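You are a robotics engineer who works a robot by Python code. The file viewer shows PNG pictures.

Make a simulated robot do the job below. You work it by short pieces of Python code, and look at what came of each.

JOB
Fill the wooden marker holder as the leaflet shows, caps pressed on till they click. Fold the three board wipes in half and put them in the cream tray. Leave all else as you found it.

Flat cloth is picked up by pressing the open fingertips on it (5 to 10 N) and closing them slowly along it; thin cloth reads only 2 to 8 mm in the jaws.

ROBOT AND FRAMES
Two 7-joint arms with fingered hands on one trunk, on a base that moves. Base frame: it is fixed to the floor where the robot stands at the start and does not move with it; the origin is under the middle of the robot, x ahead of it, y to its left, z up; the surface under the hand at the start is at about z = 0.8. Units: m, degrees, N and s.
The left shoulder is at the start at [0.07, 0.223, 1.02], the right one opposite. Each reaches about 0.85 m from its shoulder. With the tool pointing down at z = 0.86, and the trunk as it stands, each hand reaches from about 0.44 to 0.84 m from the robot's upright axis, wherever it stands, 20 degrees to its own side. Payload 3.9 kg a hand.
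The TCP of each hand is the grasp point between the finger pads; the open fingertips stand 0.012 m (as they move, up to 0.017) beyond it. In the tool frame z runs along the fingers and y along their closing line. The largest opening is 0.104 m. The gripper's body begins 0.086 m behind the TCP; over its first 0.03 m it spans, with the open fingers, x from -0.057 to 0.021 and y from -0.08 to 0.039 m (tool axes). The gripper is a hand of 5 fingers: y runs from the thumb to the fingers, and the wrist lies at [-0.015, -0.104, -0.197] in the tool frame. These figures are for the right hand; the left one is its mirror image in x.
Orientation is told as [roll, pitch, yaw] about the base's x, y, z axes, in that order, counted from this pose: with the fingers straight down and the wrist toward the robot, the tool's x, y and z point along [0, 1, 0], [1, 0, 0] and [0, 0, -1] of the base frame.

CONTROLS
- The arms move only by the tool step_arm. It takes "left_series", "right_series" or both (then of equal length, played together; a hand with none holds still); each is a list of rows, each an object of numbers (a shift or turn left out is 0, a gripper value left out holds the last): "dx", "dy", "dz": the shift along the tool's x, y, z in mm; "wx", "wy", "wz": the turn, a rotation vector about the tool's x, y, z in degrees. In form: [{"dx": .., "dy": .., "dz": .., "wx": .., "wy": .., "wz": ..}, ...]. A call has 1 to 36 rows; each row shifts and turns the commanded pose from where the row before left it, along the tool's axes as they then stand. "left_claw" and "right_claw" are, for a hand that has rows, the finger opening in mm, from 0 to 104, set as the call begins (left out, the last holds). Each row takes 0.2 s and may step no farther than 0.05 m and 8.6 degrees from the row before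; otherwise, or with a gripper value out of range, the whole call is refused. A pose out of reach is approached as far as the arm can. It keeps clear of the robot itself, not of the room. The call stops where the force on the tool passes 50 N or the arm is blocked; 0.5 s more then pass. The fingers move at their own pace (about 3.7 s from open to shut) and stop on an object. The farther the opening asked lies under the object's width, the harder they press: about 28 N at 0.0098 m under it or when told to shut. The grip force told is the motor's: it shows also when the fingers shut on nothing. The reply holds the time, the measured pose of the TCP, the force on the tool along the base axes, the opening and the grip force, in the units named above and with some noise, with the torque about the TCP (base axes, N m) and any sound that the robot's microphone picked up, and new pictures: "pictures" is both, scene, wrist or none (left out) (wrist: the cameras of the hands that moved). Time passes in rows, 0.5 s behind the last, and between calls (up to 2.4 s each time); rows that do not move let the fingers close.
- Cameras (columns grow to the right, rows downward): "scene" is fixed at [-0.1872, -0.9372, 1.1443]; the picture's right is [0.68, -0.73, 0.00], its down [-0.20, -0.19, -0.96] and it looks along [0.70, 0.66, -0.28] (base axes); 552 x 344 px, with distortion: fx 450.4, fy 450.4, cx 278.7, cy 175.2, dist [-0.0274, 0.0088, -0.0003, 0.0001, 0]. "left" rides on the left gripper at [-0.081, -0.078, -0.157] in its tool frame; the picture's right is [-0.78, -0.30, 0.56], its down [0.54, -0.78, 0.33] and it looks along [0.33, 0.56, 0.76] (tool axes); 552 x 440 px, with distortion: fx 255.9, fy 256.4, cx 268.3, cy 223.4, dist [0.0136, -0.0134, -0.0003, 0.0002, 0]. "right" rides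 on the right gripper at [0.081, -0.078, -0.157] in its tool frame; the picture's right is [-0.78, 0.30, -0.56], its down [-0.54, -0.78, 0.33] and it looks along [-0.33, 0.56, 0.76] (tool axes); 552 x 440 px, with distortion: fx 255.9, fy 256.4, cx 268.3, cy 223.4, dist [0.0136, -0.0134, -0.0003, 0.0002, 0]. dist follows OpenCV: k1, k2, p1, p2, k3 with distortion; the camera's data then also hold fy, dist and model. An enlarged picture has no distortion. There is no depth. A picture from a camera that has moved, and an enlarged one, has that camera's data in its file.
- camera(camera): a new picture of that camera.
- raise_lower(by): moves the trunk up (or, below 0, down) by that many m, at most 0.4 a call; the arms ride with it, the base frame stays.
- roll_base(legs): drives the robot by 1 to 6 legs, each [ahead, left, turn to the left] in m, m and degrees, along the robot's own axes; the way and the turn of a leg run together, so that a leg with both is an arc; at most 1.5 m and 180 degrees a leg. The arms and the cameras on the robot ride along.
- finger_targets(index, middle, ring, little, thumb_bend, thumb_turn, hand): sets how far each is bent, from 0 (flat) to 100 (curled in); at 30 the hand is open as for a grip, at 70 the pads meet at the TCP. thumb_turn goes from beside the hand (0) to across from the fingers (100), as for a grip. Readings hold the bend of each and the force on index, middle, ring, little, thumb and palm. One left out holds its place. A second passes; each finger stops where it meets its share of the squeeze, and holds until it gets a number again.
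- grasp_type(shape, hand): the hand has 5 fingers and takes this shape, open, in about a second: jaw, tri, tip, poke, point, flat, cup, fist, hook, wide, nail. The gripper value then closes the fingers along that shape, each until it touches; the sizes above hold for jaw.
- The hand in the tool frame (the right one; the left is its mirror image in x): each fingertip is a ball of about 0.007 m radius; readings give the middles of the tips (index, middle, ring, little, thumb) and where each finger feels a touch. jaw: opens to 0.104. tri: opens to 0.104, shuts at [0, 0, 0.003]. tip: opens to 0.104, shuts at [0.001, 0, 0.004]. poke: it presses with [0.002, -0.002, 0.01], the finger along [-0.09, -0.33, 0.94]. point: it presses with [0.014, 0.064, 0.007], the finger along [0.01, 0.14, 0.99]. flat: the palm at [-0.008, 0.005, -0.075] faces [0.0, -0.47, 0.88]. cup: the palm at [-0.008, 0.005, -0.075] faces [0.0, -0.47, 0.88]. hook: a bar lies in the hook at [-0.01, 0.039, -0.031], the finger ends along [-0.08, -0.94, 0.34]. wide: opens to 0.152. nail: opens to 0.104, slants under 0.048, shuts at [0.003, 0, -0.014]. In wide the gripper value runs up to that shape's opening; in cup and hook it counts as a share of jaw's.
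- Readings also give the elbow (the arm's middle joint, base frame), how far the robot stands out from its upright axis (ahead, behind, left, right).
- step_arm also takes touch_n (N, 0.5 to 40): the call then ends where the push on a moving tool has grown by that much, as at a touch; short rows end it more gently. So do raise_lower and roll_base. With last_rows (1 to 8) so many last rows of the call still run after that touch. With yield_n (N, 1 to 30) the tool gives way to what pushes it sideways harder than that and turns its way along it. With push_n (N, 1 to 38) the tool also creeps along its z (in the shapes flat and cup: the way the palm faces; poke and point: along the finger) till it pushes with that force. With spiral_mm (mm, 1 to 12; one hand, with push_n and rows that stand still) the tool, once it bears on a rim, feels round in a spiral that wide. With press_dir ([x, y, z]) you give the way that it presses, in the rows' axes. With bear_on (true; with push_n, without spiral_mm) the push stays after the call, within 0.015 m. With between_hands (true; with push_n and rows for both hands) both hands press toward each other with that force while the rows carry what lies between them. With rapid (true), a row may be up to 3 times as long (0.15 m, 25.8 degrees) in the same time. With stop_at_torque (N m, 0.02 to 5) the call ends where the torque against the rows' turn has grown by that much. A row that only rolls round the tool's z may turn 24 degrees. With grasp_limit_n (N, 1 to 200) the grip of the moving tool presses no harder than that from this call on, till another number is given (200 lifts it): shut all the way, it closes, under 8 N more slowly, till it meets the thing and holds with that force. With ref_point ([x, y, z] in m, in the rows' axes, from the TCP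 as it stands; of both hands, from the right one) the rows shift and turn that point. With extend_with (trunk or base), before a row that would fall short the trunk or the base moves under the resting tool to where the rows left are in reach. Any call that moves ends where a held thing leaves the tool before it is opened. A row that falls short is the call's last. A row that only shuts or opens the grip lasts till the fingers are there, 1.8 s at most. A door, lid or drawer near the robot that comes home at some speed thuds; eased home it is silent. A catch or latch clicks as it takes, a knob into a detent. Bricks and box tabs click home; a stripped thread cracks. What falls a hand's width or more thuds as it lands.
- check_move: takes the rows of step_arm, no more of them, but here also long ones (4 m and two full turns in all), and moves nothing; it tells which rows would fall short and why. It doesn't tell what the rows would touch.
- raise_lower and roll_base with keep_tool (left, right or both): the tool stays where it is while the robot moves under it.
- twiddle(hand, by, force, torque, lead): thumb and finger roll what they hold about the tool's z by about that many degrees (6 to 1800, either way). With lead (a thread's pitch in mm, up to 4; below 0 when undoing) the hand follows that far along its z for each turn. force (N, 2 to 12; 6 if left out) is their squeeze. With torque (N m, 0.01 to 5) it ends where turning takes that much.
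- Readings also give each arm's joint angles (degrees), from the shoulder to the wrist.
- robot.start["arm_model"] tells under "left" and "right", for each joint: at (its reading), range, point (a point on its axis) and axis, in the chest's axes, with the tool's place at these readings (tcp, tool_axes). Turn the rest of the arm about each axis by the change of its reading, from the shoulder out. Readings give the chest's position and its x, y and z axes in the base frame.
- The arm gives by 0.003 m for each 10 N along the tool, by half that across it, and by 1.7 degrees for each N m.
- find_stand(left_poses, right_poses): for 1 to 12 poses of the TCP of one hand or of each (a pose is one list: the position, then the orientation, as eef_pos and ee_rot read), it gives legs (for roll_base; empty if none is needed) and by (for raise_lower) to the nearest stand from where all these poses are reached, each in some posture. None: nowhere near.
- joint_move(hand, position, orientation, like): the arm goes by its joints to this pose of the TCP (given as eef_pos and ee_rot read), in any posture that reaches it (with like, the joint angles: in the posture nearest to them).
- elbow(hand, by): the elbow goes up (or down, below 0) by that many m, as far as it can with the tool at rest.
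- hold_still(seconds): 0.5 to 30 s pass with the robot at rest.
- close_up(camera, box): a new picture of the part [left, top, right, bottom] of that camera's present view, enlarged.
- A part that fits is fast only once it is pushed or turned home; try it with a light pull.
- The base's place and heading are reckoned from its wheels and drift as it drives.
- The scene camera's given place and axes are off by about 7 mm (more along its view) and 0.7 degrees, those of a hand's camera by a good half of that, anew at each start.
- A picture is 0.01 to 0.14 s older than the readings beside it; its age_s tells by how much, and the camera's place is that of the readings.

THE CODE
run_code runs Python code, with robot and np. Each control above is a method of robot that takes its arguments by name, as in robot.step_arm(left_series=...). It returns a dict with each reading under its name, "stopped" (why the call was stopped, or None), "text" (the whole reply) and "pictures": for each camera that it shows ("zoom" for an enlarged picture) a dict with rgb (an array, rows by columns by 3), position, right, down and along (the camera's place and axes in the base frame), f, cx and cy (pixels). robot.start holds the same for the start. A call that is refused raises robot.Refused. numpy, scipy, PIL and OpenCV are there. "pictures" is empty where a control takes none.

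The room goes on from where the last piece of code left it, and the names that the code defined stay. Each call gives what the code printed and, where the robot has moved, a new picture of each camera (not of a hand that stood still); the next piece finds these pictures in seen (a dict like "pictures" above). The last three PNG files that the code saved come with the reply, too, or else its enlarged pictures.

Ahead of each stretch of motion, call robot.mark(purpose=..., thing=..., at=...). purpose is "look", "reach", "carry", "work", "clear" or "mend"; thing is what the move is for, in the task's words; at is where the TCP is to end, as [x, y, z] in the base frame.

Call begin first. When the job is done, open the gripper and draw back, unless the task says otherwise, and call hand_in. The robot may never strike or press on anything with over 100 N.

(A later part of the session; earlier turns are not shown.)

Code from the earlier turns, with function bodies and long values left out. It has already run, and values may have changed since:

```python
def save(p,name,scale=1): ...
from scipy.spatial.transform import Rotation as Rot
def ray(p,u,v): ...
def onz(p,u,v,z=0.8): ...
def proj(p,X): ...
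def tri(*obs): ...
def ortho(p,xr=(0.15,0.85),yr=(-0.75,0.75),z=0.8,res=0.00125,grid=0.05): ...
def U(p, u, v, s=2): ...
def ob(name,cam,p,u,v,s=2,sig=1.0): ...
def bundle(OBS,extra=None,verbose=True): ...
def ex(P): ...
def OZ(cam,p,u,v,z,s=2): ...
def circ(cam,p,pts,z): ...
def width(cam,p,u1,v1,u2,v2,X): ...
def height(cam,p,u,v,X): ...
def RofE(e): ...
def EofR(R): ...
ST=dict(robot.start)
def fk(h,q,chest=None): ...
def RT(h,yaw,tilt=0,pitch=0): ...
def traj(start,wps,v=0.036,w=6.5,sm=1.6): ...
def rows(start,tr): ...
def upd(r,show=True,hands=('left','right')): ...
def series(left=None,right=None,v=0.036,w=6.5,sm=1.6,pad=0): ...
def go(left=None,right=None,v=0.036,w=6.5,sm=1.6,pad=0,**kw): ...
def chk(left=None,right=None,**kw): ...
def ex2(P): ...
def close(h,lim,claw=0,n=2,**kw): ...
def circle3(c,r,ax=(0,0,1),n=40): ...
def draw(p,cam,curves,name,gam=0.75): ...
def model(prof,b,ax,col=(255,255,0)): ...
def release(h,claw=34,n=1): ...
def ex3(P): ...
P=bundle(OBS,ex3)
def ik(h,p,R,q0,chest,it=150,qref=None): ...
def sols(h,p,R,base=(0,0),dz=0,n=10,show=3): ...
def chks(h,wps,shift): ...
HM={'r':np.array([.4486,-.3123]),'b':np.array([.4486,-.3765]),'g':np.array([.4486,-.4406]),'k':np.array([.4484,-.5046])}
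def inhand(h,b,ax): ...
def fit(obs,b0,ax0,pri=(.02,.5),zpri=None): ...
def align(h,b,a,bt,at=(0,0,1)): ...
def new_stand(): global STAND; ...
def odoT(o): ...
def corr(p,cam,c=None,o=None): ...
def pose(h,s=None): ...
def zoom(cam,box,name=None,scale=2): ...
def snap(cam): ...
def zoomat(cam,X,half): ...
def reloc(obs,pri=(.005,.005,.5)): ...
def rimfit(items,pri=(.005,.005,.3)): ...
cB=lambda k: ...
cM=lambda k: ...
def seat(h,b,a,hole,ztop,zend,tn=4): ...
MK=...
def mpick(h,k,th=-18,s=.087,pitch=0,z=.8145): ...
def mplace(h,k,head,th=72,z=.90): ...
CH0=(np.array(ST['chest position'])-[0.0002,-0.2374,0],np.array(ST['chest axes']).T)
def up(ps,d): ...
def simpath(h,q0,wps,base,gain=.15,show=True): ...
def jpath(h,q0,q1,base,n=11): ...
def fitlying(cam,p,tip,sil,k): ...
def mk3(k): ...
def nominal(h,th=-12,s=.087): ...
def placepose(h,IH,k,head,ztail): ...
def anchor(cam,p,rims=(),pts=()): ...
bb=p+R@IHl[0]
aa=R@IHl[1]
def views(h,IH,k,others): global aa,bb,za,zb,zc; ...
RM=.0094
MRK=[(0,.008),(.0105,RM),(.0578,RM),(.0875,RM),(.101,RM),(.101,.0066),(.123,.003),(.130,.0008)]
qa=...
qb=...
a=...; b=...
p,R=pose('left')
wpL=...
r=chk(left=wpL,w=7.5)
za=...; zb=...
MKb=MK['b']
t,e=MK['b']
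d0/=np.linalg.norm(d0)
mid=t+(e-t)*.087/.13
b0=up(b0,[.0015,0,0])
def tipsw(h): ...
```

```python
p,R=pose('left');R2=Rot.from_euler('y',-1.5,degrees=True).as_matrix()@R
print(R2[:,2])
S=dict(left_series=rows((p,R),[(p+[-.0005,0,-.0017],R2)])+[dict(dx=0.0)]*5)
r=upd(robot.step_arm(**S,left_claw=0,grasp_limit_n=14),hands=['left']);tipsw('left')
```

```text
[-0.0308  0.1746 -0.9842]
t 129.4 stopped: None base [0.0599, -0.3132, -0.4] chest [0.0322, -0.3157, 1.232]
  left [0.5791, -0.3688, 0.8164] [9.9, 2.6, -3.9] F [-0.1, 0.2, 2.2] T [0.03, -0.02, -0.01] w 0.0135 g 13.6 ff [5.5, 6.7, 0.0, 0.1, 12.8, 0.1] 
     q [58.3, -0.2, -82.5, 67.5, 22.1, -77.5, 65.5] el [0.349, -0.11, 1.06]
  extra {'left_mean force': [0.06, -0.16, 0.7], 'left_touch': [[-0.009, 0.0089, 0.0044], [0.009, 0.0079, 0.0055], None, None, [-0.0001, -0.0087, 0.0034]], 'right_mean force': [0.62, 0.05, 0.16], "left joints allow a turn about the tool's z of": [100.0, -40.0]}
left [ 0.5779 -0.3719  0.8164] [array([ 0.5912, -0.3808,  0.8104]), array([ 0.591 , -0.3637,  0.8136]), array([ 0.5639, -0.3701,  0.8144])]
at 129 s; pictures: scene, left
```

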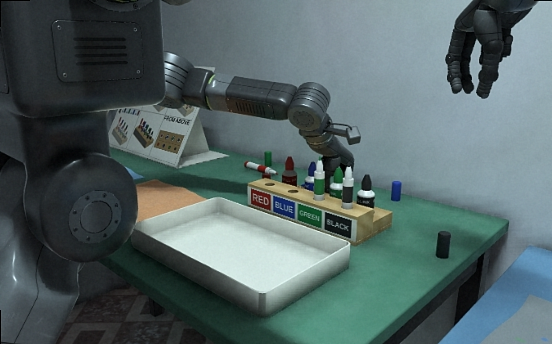

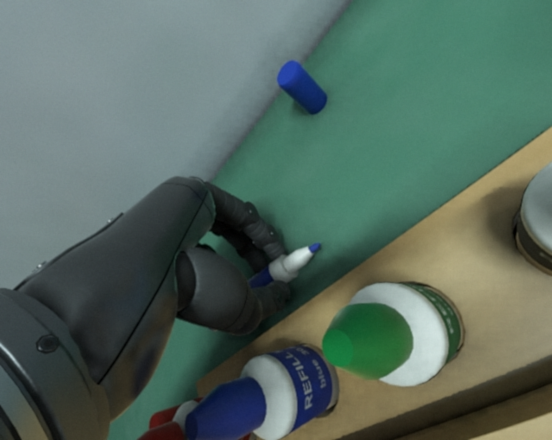

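```python
IHl=nominal('left',th=-11,s=.087)
bp=placepose('left',IHl,'b',-55,.866)
p,R=pose('left')
wpL=[(p+[.003,0,.035],R,.016),(p+[.003,0,.14],R,.035),([.50,-.365,1.01],RT('left',22,48)),(bp[0]+[0,.004,.05],bp[1]),(*bp,.02)]
r=chk(left=wpL+[up(bp,[0,0,-.055])],w=7)
if 'every row is in reach' in r:
    robot.mark(purpose="carry",thing="blue marker",at=(bp[0]-[0,0,.055]).tolist())
    go(left=wpL,w=7)
    views('left',IHl,'b','r')
```

```text
rows 25
every row is in reach
left fingertips at the last pose, as now bent (base frame): [[0.461, -0.366, 0.906], [0.458, -0.363, 0.888], [0.404, -0.32, 0.886], [0.399, -0.314, 0.875], [0.437, -0.38, 0.897]]
t 135.5 stopped: None base [0.0599, -0.3132, -0.4] chest [0.031, -0.315, 1.2321]
  left [0.4466, -0.3693, 0.9531] [-79.0, -0.3, 34.9] F [-1.8, 1.7, 0.0] T [-0.01, 0.02, -0.16] w 0.0132 g 14.0 ff [4.9, 6.6, 0.0, 0.1, 12.0, 0.0] 
     q [12.8, 21.7, -66.3, 118.2, -50.8, -57.0, 152.4] el [0.144, 0.015, 0.93]
  extra {'left_touch': [[-0.0079, 0.0087, 0.005], [0.0089, 0.0074, 0.0053], None, None, [0.0005, -0.0091, 0.0041]], "left joints allow a turn about the tool's z of": [290.0, -110.0]}
at 135 s; pictures: scene, left, a.png, b.png
```

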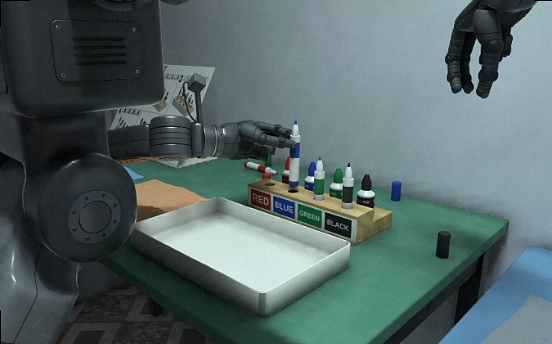

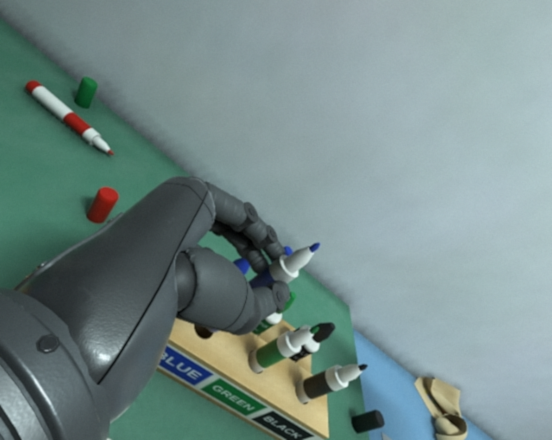

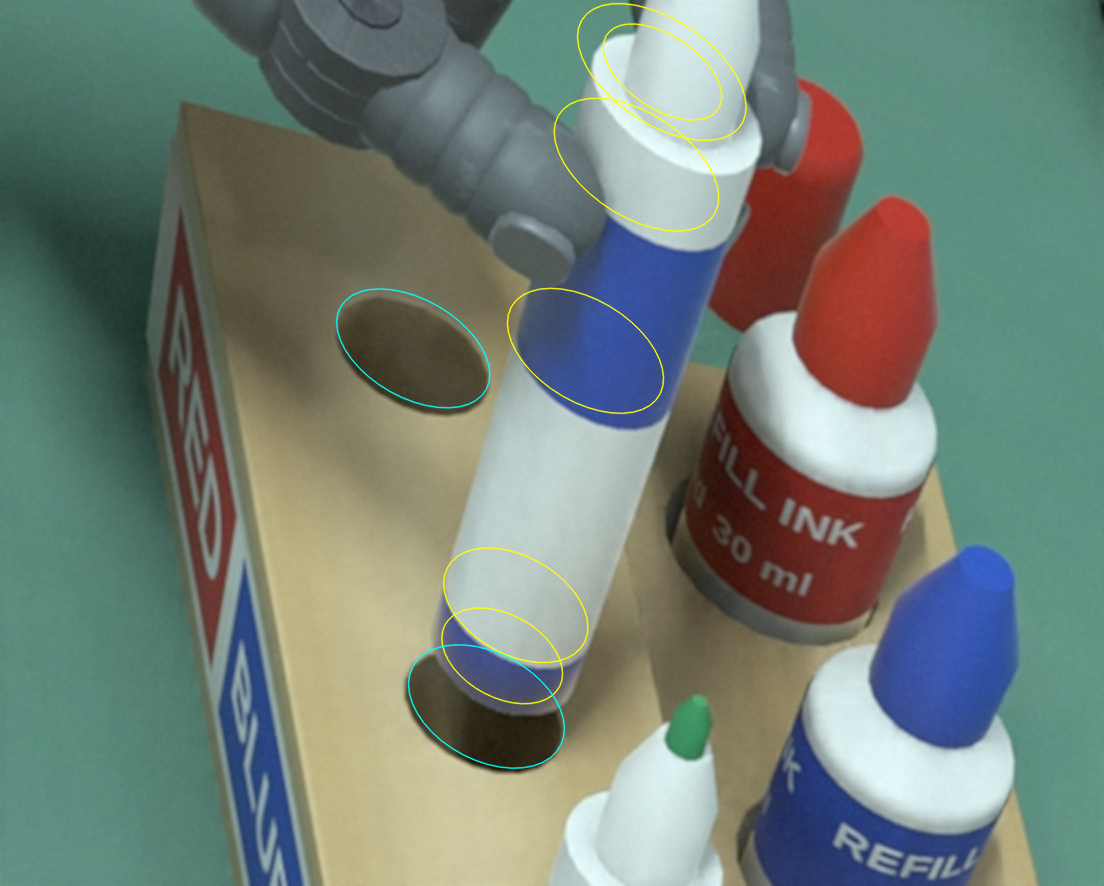

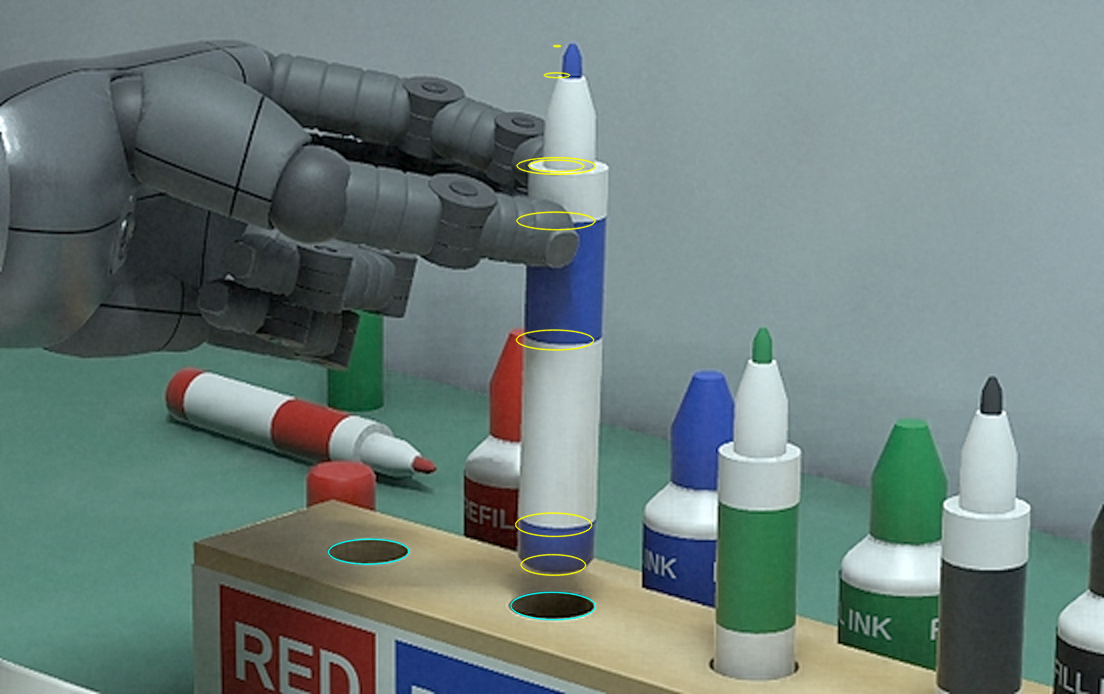

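```python
qa=anchor('right',za,[(cM('r'),.0105,[(336,332),(380,295),(490,376),(443,414)]),(cM('b'),.0105,[(405,688),(425,655),(510,772),(563,735)])])
qb=anchor('scene',zb,[(cM('r'),.0105,[(329,551),(409,552),(369,539),(369,565)]),(cM('b'),.0105,[(510,606),(595,607),(552,592),(552,620)])])
b,a=fit([('pt',None,qb,.130,[(572,43)]),
 ('sil',None,qb,RM,[(528,172),(609,172),(524,340),(603,340),(519,522),(597,522)]),
 ('cir',None,qb,.0578,RM,[(563,345)]),('cir',None,qb,.0105,RM,[(558,527)]),
 ('sil',None,qa,RM,[(515,350),(672,410),(443,595),(590,645)]),('cir',None,qa,.101,RM,[(592,70),(625,35),(762,138),(715,173)]),('cir',None,qa,.0105,RM,[(465,635),(540,668)]),('cir',None,qa,.0578,RM,[(550,395),(630,430)])],bb,aa)
print('offset',b[:2]-HM['b'])
z=seat('left',b,a,HM['b'],.860,.816,tn=3)
```

```text
right anchor shift mm [0.1 0.4 0.6] res [-0.1 -0.2  0.2  0.2  0.3  0.2 -0.1  0.1]
scene anchor shift mm [-0.4 -0.2  0.3] res [-0.1  0.   0.1  0.2  0.2 -0.   0.1  0. ]
fit base [ 0.449  -0.3772  0.8664] axis [ 0.0045 -0.0274  0.9996] tilt 1.6 res(mm) [ 0.   0.1  0.4  0.5  0.1  0.3  0.1  0.2  0.3 -0.4 -1.4 -0.4  0.3  0.1  0.   0.2 -0.9  0.2  0.8  0.5 -0.2 -0.1  0.1]
offset [ 0.0004 -0.0007]
t 138.3 stopped: None base [0.0599, -0.3132, -0.4] chest [0.0308, -0.3151, 1.2325]
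  left [0.4458, -0.3668, 0.903] [-80.2, 0.5, 35.2] F [-1.5, 1.8, 0.2] T [0.01, 0.06, -0.19] w 0.0132 g 14.1 ff [5.0, 6.6, 0.1, 0.1, 12.1, 0.1] 
     q [4.2, 19.0, -60.0, 109.4, -61.5, -46.1, 160.2] el [0.101, 0.001, 0.919]
  extra {'left_touch': [[-0.0081, 0.0091, 0.0039], [0.0088, 0.0076, 0.0052], None, None, [0.0003, -0.0091, 0.0035]], "left joints allow a turn about the tool's z of": [270.0, -130.0]}
bottom z 0.8162784371881571
at 138 s; pictures: scene, left
```

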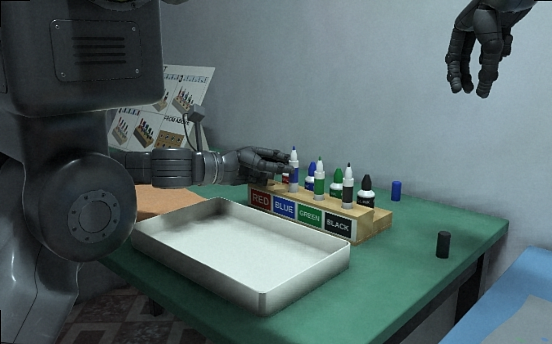

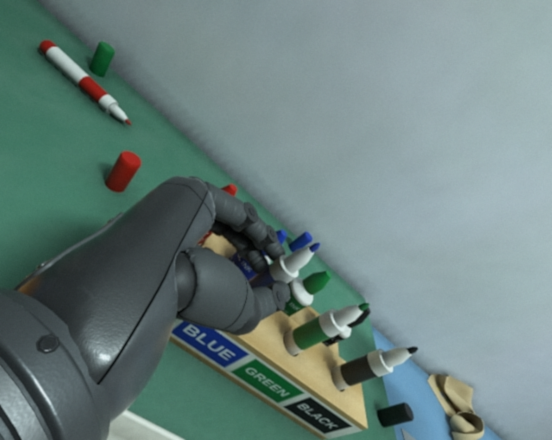

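```python
robot.mark(purpose="clear",thing="blue marker",at=[.43,-.34,.96])
release('left',30)
p,R=pose('left')
r0=mpick('left','r',th=-11,z=.8155)
wpL=[(p-R[:,2]*.028+[0,0,.035],R,.02),([.47,-.25,.975],RT('left',22,45)),(r0[0]+[-.01,0,.10],r0[1]),(r0[0]+[0,0,.05],r0[1],.03)]
r=chk(left=wpL,w=7.5)
if 'every row is in reach' in r:
    robot.mark(purpose="reach",thing="red marker",at=r0[0].tolist())
    go(left=wpL,w=7.5)
    t,d=mk3('r');za=zoomat('left',t+d*.08,90);draw(za,'left',model(MRK,t,d),'a.png')
```

```text
t 140.0 stopped: None base [0.0599, -0.3132, -0.4] chest [0.0308, -0.315, 1.2325]
  left [0.4458, -0.3665, 0.9029] [-80.2, 0.5, 35.3] F [-1.6, 1.9, 0.0] T [-0.02, 0.01, -0.19] w 0.0291 g 0.0 ff [0.0, 0.0, 0.1, 0.0, 0.0, 0.0] 
     q [4.2, 19.0, -60.0, 109.5, -61.5, -46.1, 160.2] el [0.101, 0.001, 0.919]
  extra {'left_mean force': [-1.6, 1.74, 0.09], 'right_mean force': [0.12, -0.11, 0.01], "left joints allow a turn about the tool's z of": [270.0, -130.0]}
rows 19
every row is in reach
left fingertips at the last pose, as now bent (base frame): [[0.651, -0.134, 0.859], [0.652, -0.118, 0.862], [0.623, -0.111, 0.924], [0.623, -0.101, 0.933], [0.608, -0.123, 0.861]]
t 144.9 stopped: None base [0.0599, -0.3132, -0.4] chest [0.0325, -0.3142, 1.2319]
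  left [0.6298, -0.126, 0.8639] [10.7, -0.1, -3.1] F [-0.1, -0.1, -0.4] T [0.02, -0.05, 0.0] w 0.0291 g 0.0 ff [0.1, 0.1, 0.0, 0.0, 0.0, 0.1] 
     q [60.3, 34.0, -75.6, 86.5, 29.8, -68.5, 52.0] el [0.317, 0.078, 1.094]
  extra {"left joints allow a turn about the tool's z of": [110.0, -110.0]}
at 145 s; pictures: scene, left, a.png
```

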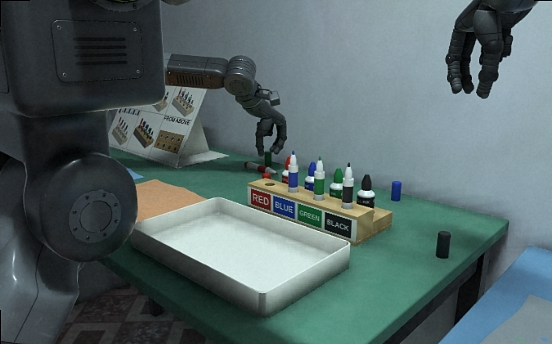

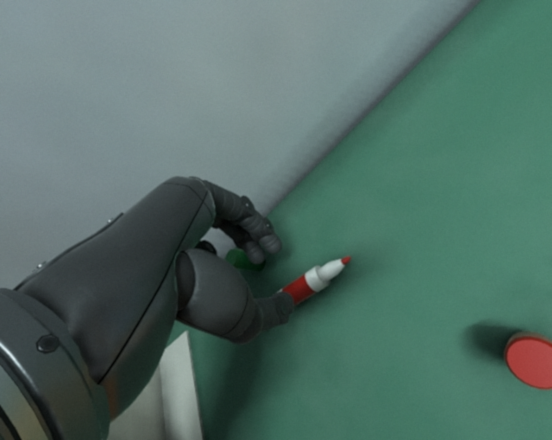

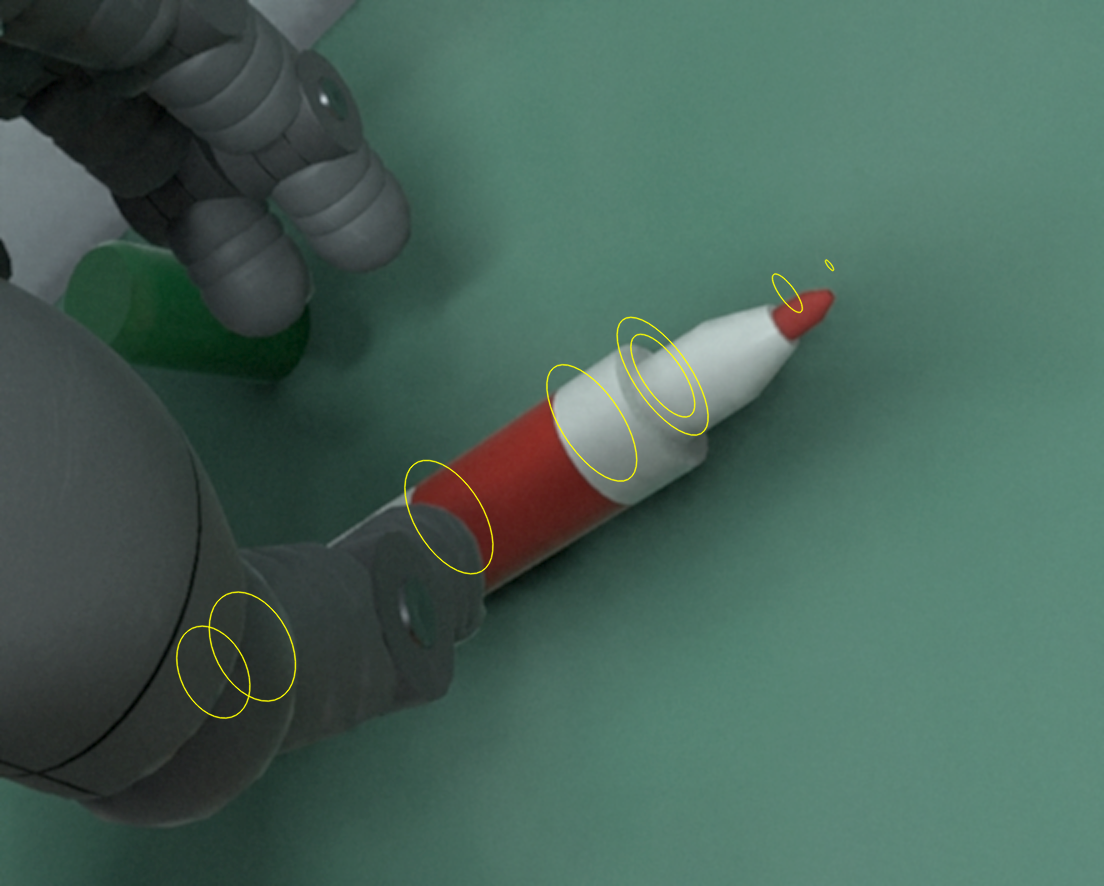

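```python
MKr=MK['r']
fitlying('left',za,(832,295),[((555,393),(632,505)),((412,488),(484,596))],'r')
t,e=MK['r'];d0=(MKr[1]-MKr[0]);d0/=np.linalg.norm(d0);mid=t+(e-t)*.087/.13;MK['r']=(mid-d0*.087,mid+d0*.043)
r0=mpick('left','r',th=-11,z=.8155);print(r0[0])
go(left=[(r0[0]+[0,0,.025],r0[1],.012),(*r0,.008)],touch_n=3,sm=1.2);tipsw('left')
r=close('left',14,n=1);tipsw('left')
```

```text
r tip [ 0.6226 -0.1687] dir [-0.0649 -0.9979] was [ 0.6262 -0.1694] [-0.0574 -0.9983] along [np.float64(0.08753667596811365), np.float64(0.05748060696518603)]
[ 0.6253 -0.1266  0.8156]
t 147.3 stopped: None base [0.0599, -0.3132, -0.4] chest [0.0324, -0.3143, 1.233]
  left [0.6258, -0.1229, 0.8161] [10.7, 0.0, -3.1] F [-0.1, -0.4, -0.5] T [0.06, -0.06, 0.02] w 0.0291 g 0.1 ff [0.0, 0.1, 0.0, 0.1, 0.0, 0.0] 
     q [56.5, 32.7, -77.5, 82.0, 26.0, -63.0, 54.1] el [0.31, 0.072, 1.077]
  extra {"left joints allow a turn about the tool's z of": [100.0, -100.0]}
left [ 0.6252 -0.1261  0.8161] [array([ 0.6462, -0.1352,  0.8111]), array([ 0.6474, -0.1175,  0.8143]), array([ 0.6039, -0.1237,  0.8132])]
t 148.9 stopped: None base [0.0599, -0.3132, -0.4] chest [0.0324, -0.3144, 1.233]
  left [0.6258, -0.1232, 0.8163] [10.7, -0.1, -3.1] F [0.1, -0.5, 0.0] T [0.05, -0.08, 0.03] w 0.0129 g 13.9 ff [7.1, 5.4, 0.0, 0.0, 12.0, 0.1] 
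     q [56.5, 32.7, -77.5, 82.0, 26.0, -63.0, 54.1] el [0.31, 0.072, 1.077]
  extra {'left_mean force': [-0.08, -0.31, -0.08], 'left_touch': [[-0.0091, 0.0103, 0.0045], [0.009, 0.0085, 0.0047], None, None, [-0.0006, -0.0085, 0.0035]], 'right_mean force': [0.33, -0.34, 0.19], "left joints allow a turn about the tool's z of": [100.0, -100.0]}
   tips [[-0.0085, 0.0139, 0.0035], [0.0089, 0.0137, 0.0033], [0.0245, -0.0069, -0.061], [0.0362, -0.0067, -0.0668], [0.0001, -0.0127, 0.0031]] [64.0, 65.0, 99.0, 100.0, 65.0, 100.0]
left [ 0.6252 -0.1264  0.8163] [array([ 0.6386, -0.1349,  0.8113]), array([ 0.6394, -0.1179,  0.8147]), array([ 0.6126, -0.1251,  0.8133])]
at 149 s; pictures: scene, left
```

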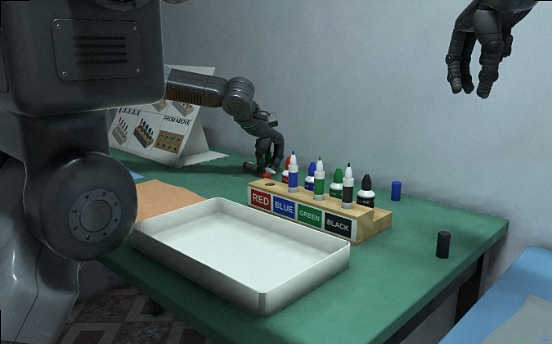

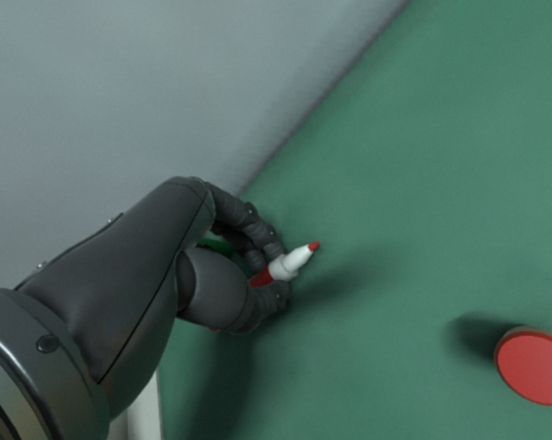

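```python
IHl=nominal('left',th=-11,s=.087);IHl=(IHl[0]+[0,0,.002],IHl[1])
rp=placepose('left',IHl,'r',-48,.866)
p,R=pose('left')
wpL=[(p+[-.002,0,.035],R,.016),(p+[-.01,0,.08],R,.035),([.50,-.2,.98],RT('left',25,45)),(rp[0]+[-.003,.02,.022],rp[1]),(*rp,.018)]
o=simpath('left',ST['left_joint angles'],[(p,R)]+[(np.array(w[0]),w[1]) for w in wpL]+[up(rp,[0,0,-.055])],(.06,-.313))
r=chk(left=wpL+[up(rp,[0,0,-.055])],w=7)
if 'every row is in reach' in r:
    robot.mark(purpose="carry",thing="red marker",at=(rp[0]-[0,0,.055]).tolist())
    go(left=wpL,w=7)
    views('left',IHl,'r','')
```

```text
[ 57.  33. -77.  83.  26. -63.  54.] err 0.000 el [0.31 0.07 1.08]
    [ 59.  35. -76.  87.  29. -67.  53.] err 0.000 el [0.31 0.08 1.09]
    [ 62.  37. -75.  94.  32. -73.  52.] err 0.000 el [0.31 0.09 1.11]
    [ 35.  53. -54. 131.  17. -63. 113.] err 0.000 el [0.2  0.16 1.06]
    [  0.  28. -53. 130. -50. -56. 147.] err 0.000 el [0.08 0.05 0.94]
    [ -0.  24. -54. 124. -54. -54. 149.] err 0.000 el [0.08 0.02 0.93]
    [ -4.  23. -53. 115. -64. -47. 160.] err 0.000 el [0.06 0.02 0.92]
rows 23
every row is in reach
left fingertips at the last pose, as now bent (base frame): [[0.458, -0.299, 0.906], [0.455, -0.297, 0.888], [0.396, -0.26, 0.885], [0.39, -0.254, 0.876], [0.436, -0.315, 0.897]]
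t 154.5 stopped: None base [0.0599, -0.3132, -0.4] chest [0.0309, -0.3148, 1.2321]
  left [0.4447, -0.304, 0.9535] [-78.6, -0.3, 41.9] F [-1.7, 1.9, 0.0] T [-0.01, 0.02, -0.23] w 0.0126 g 14.1 ff [6.8, 5.6, 0.0, 0.0, 12.7, 0.0] 
     q [3.5, 26.0, -57.6, 123.7, -54.0, -56.6, 151.7] el [0.097, 0.039, 0.931]
  extra {'left_touch': [[-0.0089, 0.0086, 0.0057], [0.009, 0.0079, 0.005], None, None, [0.0003, -0.0089, 0.0036]], "left joints allow a turn about the tool's z of": [280.0, -120.0]}
at 155 s; pictures: scene, left, a.png, b.png
```

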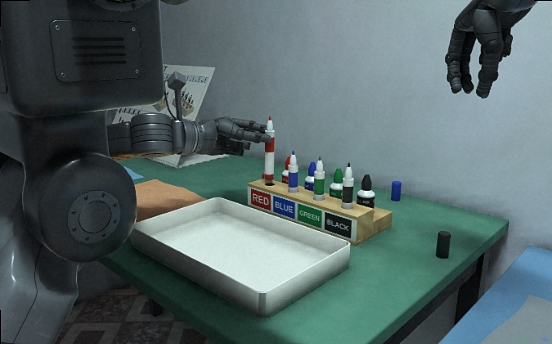

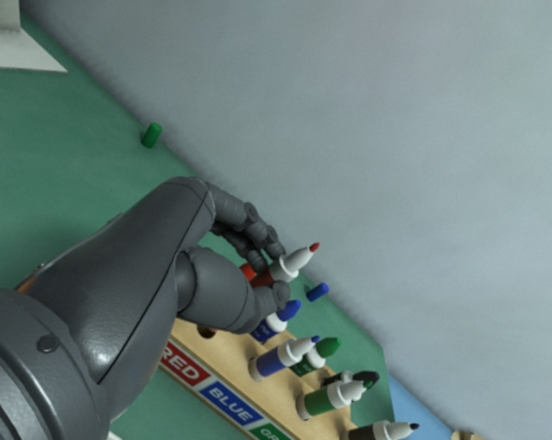

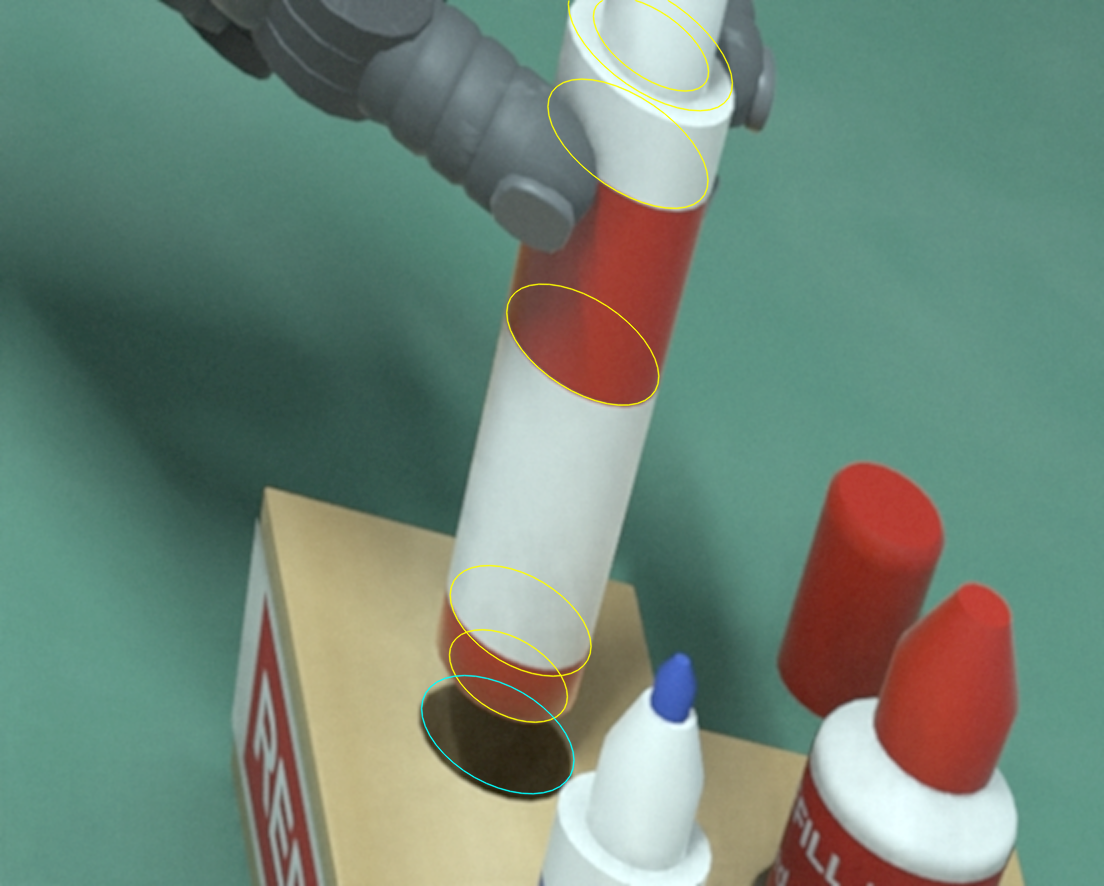

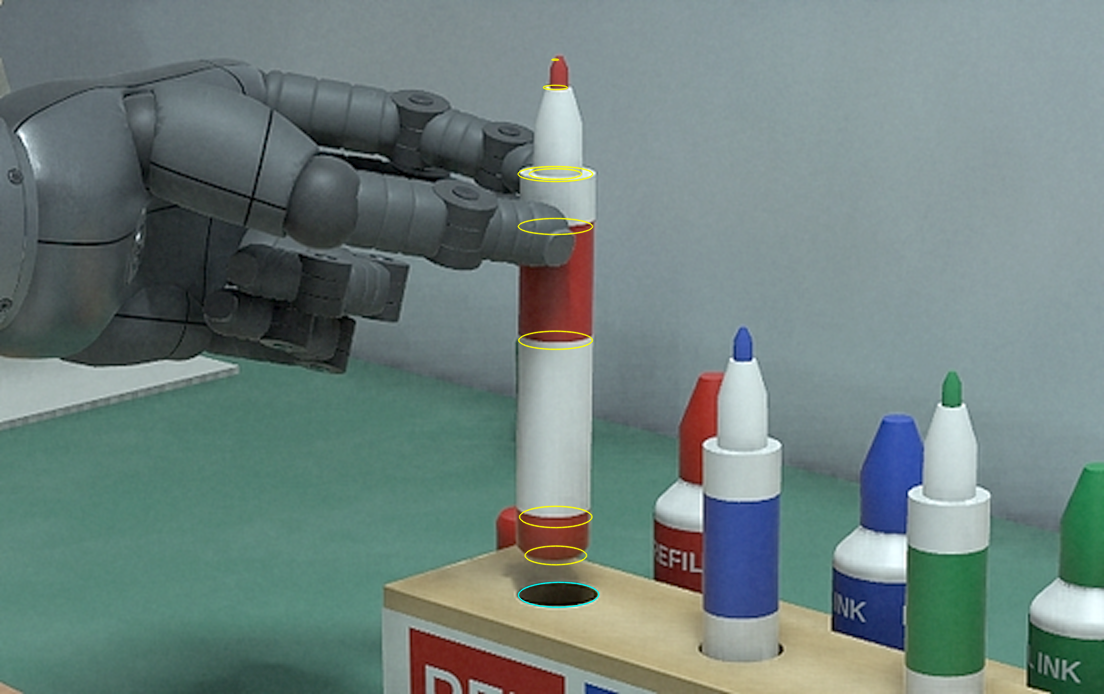

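```python
qa=anchor('right',za,[(cM('r'),.0105,[(419,715),(440,682),(525,800),(572,765),(455,772)])])
qb=anchor('scene',zb,[(cM('r'),.0105,[(518,595),(598,595),(558,582),(558,608)])])
b,a=fit([('pt',None,qb,.130,[(560,56)]),
 ('sil',None,qb,RM,[(520,180),(597,180),(518,335),(593,335),(516,512),(589,512)]),
 ('cir',None,qb,.0578,RM,[(555,341)]),('cir',None,qb,.0105,RM,[(552,518)]),
 ('sil',None,qa,RM,[(504,322),(657,390),(444,600),(589,650)]),('cir',None,qa,.101,RM,[(568,25),(734,100),(690,127)]),('cir',None,qa,.0105,RM,[(468,640),(545,671)]),('cir',None,qa,.0578,RM,[(540,372),(620,406)])],bb,aa)
print('offset',b[:2]-HM['r'])
z=seat('left',b,a,HM['r'],.860,.808,tn=3)
```

```text
right anchor shift mm [ 0.5  1.4 -0.1] res [-0.1  0.3  0.1  0.1  0.1]
scene anchor shift mm [0.3 0.3 0.1] res [-0.  -0.1  0.2  0.1]
fit base [ 0.4484 -0.3104  0.8664] axis [-0.0015 -0.0365  0.9993] tilt 2.1 res(mm) [ 0.   0.   0.3  0.4  0.2  0.3  0.   0.2 -0.  -1.2 -1.3 -0.2  0.2  0.1  0.2  0.3  0.3  0.9  0.8  0.   0.  -0. ]
offset [-0.0002  0.0019]
t 157.6 stopped: None base [0.0599, -0.3132, -0.4] chest [0.0307, -0.3148, 1.2321]
  left [0.4436, -0.3029, 0.895] [-80.3, 1.1, 41.9] F [-1.7, 1.8, 0.9] T [0.0, 0.03, -0.21] w 0.0129 g 13.9 ff [6.6, 6.0, 0.0, 0.0, 13.0, 0.1] 
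     q [-1.7, 24.1, -54.8, 113.1, -65.2, -47.8, 165.0] el [0.07, 0.029, 0.926]
  extra {'left_touch': [[-0.0089, 0.009, 0.0048], [0.0094, 0.0092, 0.0047], None, None, [0.0001, -0.0095, 0.0041]], "left joints allow a turn about the tool's z of": [270.0, -130.0]}
bottom z 0.8078952426535838
at 158 s; pictures: scene, left
```

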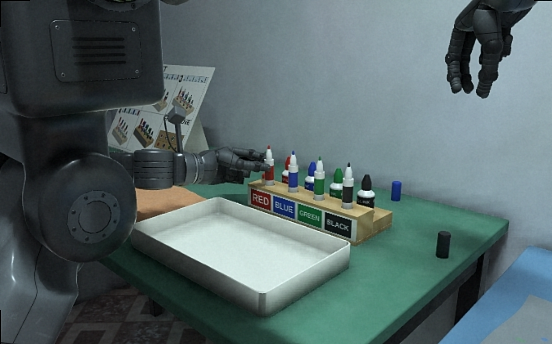

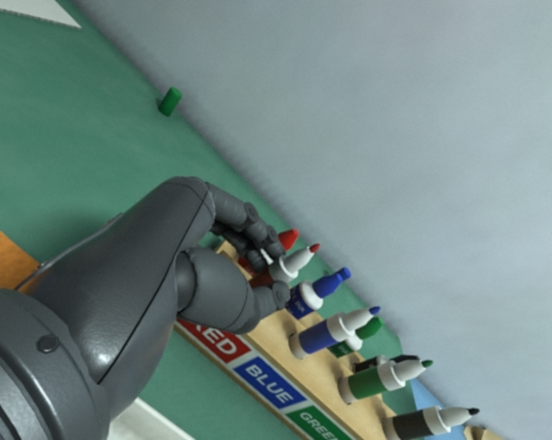

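```python
CAP={'r':np.array([.5289,-.2227]),'g':np.array([.6868,-.0728]),'b':np.array([.6811,-.474]),'k':np.array([.4899,-.6671])}
def capg(h,xy,yaw,tilt=0,zc=.828):
    R=RT(h,yaw,tilt);return np.r_[xy,zc]-R@[0,0,.0037],R
B2=(.06,-.313)
print('R');ck=capg('right',CAP['k'],25);mk_=capg('right',HM['k'],25,0,.975)
for yb,tb,yp in((-70,18,-15),(85,-18,40)):
    cb=capg('right',CAP['b'],yb,tb);mb=capg('right',HM['b'],yp,tb,.975)
    simpath('right',ST['right_joint angles'],[pose('right'),ck,up(ck,[0,0,.12]),mk_,up(mk_,[0,0,-.04]),up(mk_,[0,0,.03]),up(cb,[-.02,0,.12]),cb,up(cb,[-.02,0,.16]),mb,up(mb,[0,0,-.04])],B2);print()
print('L');cr=capg('left',CAP['r'],-5);mr=capg('left',HM['r'],-20,0,.975);cg=capg('left',CAP['g'],70,18);mg=capg('left',HM['g'],-15,18,.975)
o=simpath('left',ST['left_joint angles'],[pose('left'),up(pose('left'),[-.02,.02,.04]),up(cr,[0,0,.07]),cr,up(cr,[0,0,.15]),mr,up(mr,[0,0,-.04]),up(mr,[0,0,.03]),up(cg,[-.02,0,.08]),cg,up(cg,[-.02,0,.16]),mg,up(mg,[0,0,-.04])],B2)
```

```text
R
    [-20.  90.  29. 109. 112. -66. -33.] err 0.000 el [ 0.09 -0.87  1.23]
    [-64. 136.   2. 103. -57. -17. 170.] err 0.004 el [ 0.3  -0.77  1.31]
    [-38. 132.  -3. 112. -49.  -0. 161.] err 0.000 el [ 0.22 -0.79  1.39]
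    [-42. 145.  16. 132.  25. -25. 107.] err 0.000 el [ 0.27 -0.73  1.42]
    [-53. 141.  21. 130.  21. -31. 105.] err 0.000 el [ 0.29 -0.74  1.37]
    [-36. 145.  16. 133.  36. -23.  99.] err 0.000 el [ 0.25 -0.73  1.44]
    [-64. 145.  44. 103.  63. -56. 151.] err 0.099 el [ 0.33 -0.72  1.34]
    [-64. 145.  31. 105.  50. -40. 165.] err 0.170 el [ 0.33 -0.72  1.33]
    [-64. 145.  50. 102.  65. -62. 147.] err 0.161 el [ 0.33 -0.72  1.34]
    [-64. 145.  49. 135.  40. -58. 139.] err 0.077 el [ 0.33 -0.72  1.34]
    [-64. 145.  41. 133.  33. -51. 143.] err 0.049 el [ 0.33 -0.72  1.33]

    [-20.  90.  29. 109. 112. -66. -33.] err 0.000 el [ 0.09 -0.87  1.23]
    [-64. 136.   2. 103. -57. -17. 170.] err 0.004 el [ 0.3  -0.77  1.31]
    [-38. 132.  -3. 112. -49.  -0. 161.] err 0.000 el [ 0.22 -0.79  1.39]
    [-42. 145.  16. 132.  25. -25. 107.] err 0.000 el [ 0.27 -0.73  1.42]
    [-53. 141.  21. 130.  21. -31. 105.] err 0.000 el [ 0.29 -0.74  1.37]
    [-36. 145.  16. 133.  36. -23.  99.] err 0.000 el [ 0.25 -0.73  1.44]
    [-64. 145.  36.  89. 162. -18. -94.] err 0.055 el [ 0.33 -0.72  1.33]
    [-64. 145.  28.  99. 162.  -1. -96.] err 0.145 el [ 0.33 -0.72  1.33]
    [-64. 145.  39.  85. 162. -24. -93.] err 0.130 el [ 0.33 -0.72  1.33]
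    [-64. 145.  51. 133.  41. -50.  74.] err 0.037 el [ 0.33 -0.72  1.34]
    [-64. 145.  44. 132.  32. -44.  79.] err 0.054 el [ 0.33 -0.72  1.34]

L
    [ -2.  25. -55. 114. -65. -48. 165.] err 0.000 el [0.07 0.03 0.93]
    [ -5.  29. -53. 125. -61. -50. 158.] err 0.000 el [0.05 0.05 0.94]
    [ 54.  35. -71. 111.  28. -81.  65.] err 0.000 el [0.3  0.08 1.07]
    [ 49.  34. -74. 104.  21. -72.  66.] err 0.000 el [0.29 0.07 1.05]
    [ 62.  35. -66. 115.  38. -89.  64.] err 0.000 el [0.32 0.08 1.11]
    [ 63.  26. -73. 124.  36. -92.  65.] err 0.000 el [0.34 0.03 1.1 ]
    [ 60.  27. -77. 122.  31. -88.  66.] err 0.000 el [0.33 0.03 1.08]
    [ 67.  25. -71. 124.  41. -95.  66.] err 0.000 el [0.35 0.03 1.12]
    [ 59.  29. -63.  80.  21. -94. 116.] err 0.000 el [0.33 0.05 1.08]
    [ 55.  23. -66.  65.  17. -81. 118.] err 0.000 el [0.33 0.02 1.06]
    [  65.   30.  -60.   85.   25. -102.  112.] err 0.000 el [0.34 0.05 1.12]
    [ 65.  12. -78. 111.  35. -80.  83.] err 0.000 el [ 0.37 -0.04  1.1 ]
    [ 62.  13. -82. 109.  31. -76.  84.] err 0.000 el [ 0.36 -0.04  1.08]
at 158 s; pictures: none, as the robot has not moved
```

```python
ch=(CH0[0]+[.06,-.313,0],CH0[1])
ck=capg('right',CAP['k'],25);hov=up(ck,[0,0,.07])
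qh,e,pts=ik('right',hov[0],hov[1],[25,47,-6,101,82,-80,3],ch);print(qh.round(),e,pts[3])
jpath('right',ST['right_joint angles'],qh,B2,7)
for yb,tb,yp in((-70,18,-15),(85,-18,40)):
    cb=capg('right',CAP['b'],yb,tb);mb=capg('right',HM['b'],yp,tb,.975)
    simpath('right',qh,[hov,ck,up(ck,[0,0,.12]),mk_,up(mk_,[0,0,-.04]),up(mk_,[0,0,.03]),up(cb,[-.02,0,.12]),cb,up(cb,[-.02,0,.16]),mb,up(mb,[0,0,-.04])],B2);print()
```

```text
[  7.  54.  -5. 109.  60. -67.  -6.] 4.9731960427127925e-05 [ 0.1158 -0.8053  1.0385]
0.0 tcp [ 0.44 -0.7   1.08] max x 0.519 min z 1.067 wrist [ 0.39 -0.79  1.28] el [ 0.1  -0.87  1.24]
0.2 tcp [ 0.44 -0.72  1.05] max x 0.518 min z 1.033 wrist [ 0.38 -0.8   1.24] el [ 0.09 -0.87  1.2 ]
0.3 tcp [ 0.44 -0.73  1.01] max x 0.52 min z 0.999 wrist [ 0.37 -0.81  1.21] el [ 0.08 -0.86  1.17]
0.5 tcp [ 0.45 -0.73  0.98] max x 0.524 min z 0.965 wrist [ 0.38 -0.8   1.18] el [ 0.08 -0.86  1.13]
0.7 tcp [ 0.46 -0.72  0.95] max x 0.532 min z 0.935 wrist [ 0.38 -0.78  1.15] el [ 0.09 -0.84  1.1 ]
0.8 tcp [ 0.47 -0.7   0.92] max x 0.544 min z 0.909 wrist [ 0.39 -0.76  1.12] el [ 0.1  -0.83  1.07]
1.0 tcp [ 0.49 -0.67  0.9 ] max x 0.56 min z 0.89 wrist [ 0.4  -0.72  1.1 ] el [ 0.12 -0.81  1.04]
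    [  7.  54.  -5. 109.  60. -67.  -6.] err 0.000 el [ 0.12 -0.81  1.04]
    [  4.  49.  -8. 102.  56. -59. -12.] err 0.000 el [ 0.11 -0.79  1.02]
    [ 12.  57.  -4. 112.  64. -72.  -3.] err 0.000 el [ 0.13 -0.82  1.06]
    [ 26.  44. -24. 132.  45. -90.  24.] err 0.000 el [ 0.19 -0.76  1.02]
    [ 21.  45. -26. 130.  41. -83.  23.] err 0.000 el [ 0.17 -0.77  1.01]
    [ 32.  45. -24. 133.  50. -93.  27.] err 0.000 el [ 0.21 -0.77  1.04]
    [  48.    7.  -36.   80.   -9. -106.   99.] err 0.000 el [ 0.33 -0.57  1.02]
    [ 44.   4. -39.  61. -12. -87. 106.] err 0.000 el [ 0.31 -0.55  1.  ]
    [  52.    6.  -35.   82.   -8. -111.   96.] err 0.000 el [ 0.34 -0.57  1.04]
    [  31.   20.  -44.  133.   11. -108.   74.] err 0.000 el [ 0.25 -0.64  0.97]
    [  27.   23.  -47.  130.    8. -100.   75.] err 0.000 el [ 0.22 -0.66  0.96]

    [  7.  54.  -5. 109.  60. -67.  -6.] err 0.000 el [ 0.12 -0.81  1.04]
    [  4.  49.  -8. 102.  56. -59. -12.] err 0.000 el [ 0.11 -0.79  1.02]
    [ 12.  57.  -4. 112.  64. -72.  -3.] err 0.000 el [ 0.13 -0.82  1.06]
    [ 26.  44. -24. 132.  45. -90.  24.] err 0.000 el [ 0.19 -0.76  1.02]
    [ 21.  45. -26. 130.  41. -83.  23.] err 0.000 el [ 0.17 -0.77  1.01]
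    [ 32.  45. -24. 133.  50. -93.  27.] err 0.000 el [ 0.21 -0.77  1.04]
    [ 57.  27. -41.  70.  75. -73. -67.] err 0.000 el [ 0.33 -0.68  1.08]
    [ 53.  20. -42.  49.  76. -62. -85.] err 0.000 el [ 0.33 -0.64  1.05]
    [ 61.  28. -42.  72.  76. -76. -64.] err 0.000 el [ 0.34 -0.68  1.1 ]
    [  45.   25.  -56.  130.   24. -100.   24.] err 0.000 el [ 0.29 -0.67  1.02]
    [ 41.  27. -60. 128.  20. -94.  25.] err 0.000 el [ 0.27 -0.68  1.01]
at 158 s; pictures: none, as the robot has not moved
```

```python
robot.mark(purpose="clear",thing="red marker",at=[.43,-.28,.95])
release('left',32)
p,R=pose('left')
cr=capg('left',CAP['r'],-5)
wpL=[(p-R[:,2]*.03+[0,0,.035],R,.02),([.47,-.235,.965],RT('left',20,40)),(cr[0]+[-.005,0,.09],cr[1]),(cr[0]+[0,0,.045],cr[1],.025)]
r=chk(left=wpL,w=7.5)
if 'every row is in reach' in r:
    robot.mark(purpose="reach",thing="red cap",at=cr[0].tolist())
    go(left=wpL,w=7.5,left_claw=36)
CP=[(0,.0102),(.038,.0102),(.040,.0085)]
za=zoomat('left',np.r_[CAP['r'],.83],60);draw(za,'left',model(CP,np.r_[CAP['r'],.8],[0,0,1]),'a.png')
cur=[];[cur.extend(model(MRK[4:],np.r_[HM[k],.808],[0,0,1])) for k in 'rbgk']
zb=zoomat('scene',[.449,-.415,.895],58);draw(zb,'scene',cur,'b.png')
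zc=zoomat('right',[.449,-.42,.90],95);draw(zc,'right',cur,'c.png')
```

```text
t 159.3 stopped: None base [0.0599, -0.3132, -0.4] chest [0.0307, -0.3148, 1.2321]
  left [0.4437, -0.3027, 0.8947] [-80.2, 1.1, 41.9] F [-2.0, 2.0, 0.1] T [-0.01, 0.01, -0.22] w 0.0312 g 0.0 ff [0.1, 0.0, 0.1, 0.0, 0.1, 0.1] 
     q [-1.7, 24.1, -54.8, 113.1, -65.2, -47.8, 165.0] el [0.07, 0.029, 0.926]
  extra {'left_mean force': [-1.86, 1.92, 0.43], 'right_mean force': [0.21, -0.69, 0.11], "left joints allow a turn about the tool's z of": [270.0, -130.0]}
rows 19
every row is in reach
left fingertips at the last pose, as now bent (base frame): [[0.552, -0.23, 0.872], [0.554, -0.213, 0.872], [0.525, -0.194, 0.932], [0.525, -0.182, 0.938], [0.506, -0.218, 0.873]]
t 164.4 stopped: None base [0.0599, -0.3132, -0.4] chest [0.0321, -0.3144, 1.2322]
  left [0.5304, -0.2198, 0.8763] [-0.1, 0.0, -5.0] F [-0.2, -0.1, -0.5] T [0.0, -0.06, -0.01] w 0.0345 g 0.1 ff [0.0, 0.0, 0.0, 0.1, 0.0, 0.0] 
     q [54.0, 34.5, -74.3, 107.8, 26.5, -76.4, 66.6] el [0.299, 0.081, 1.07]
  extra {"left joints allow a turn about the tool's z of": [210.0, -120.0]}
at 164 s; pictures: scene, left, a.png, b.png, c.png
```

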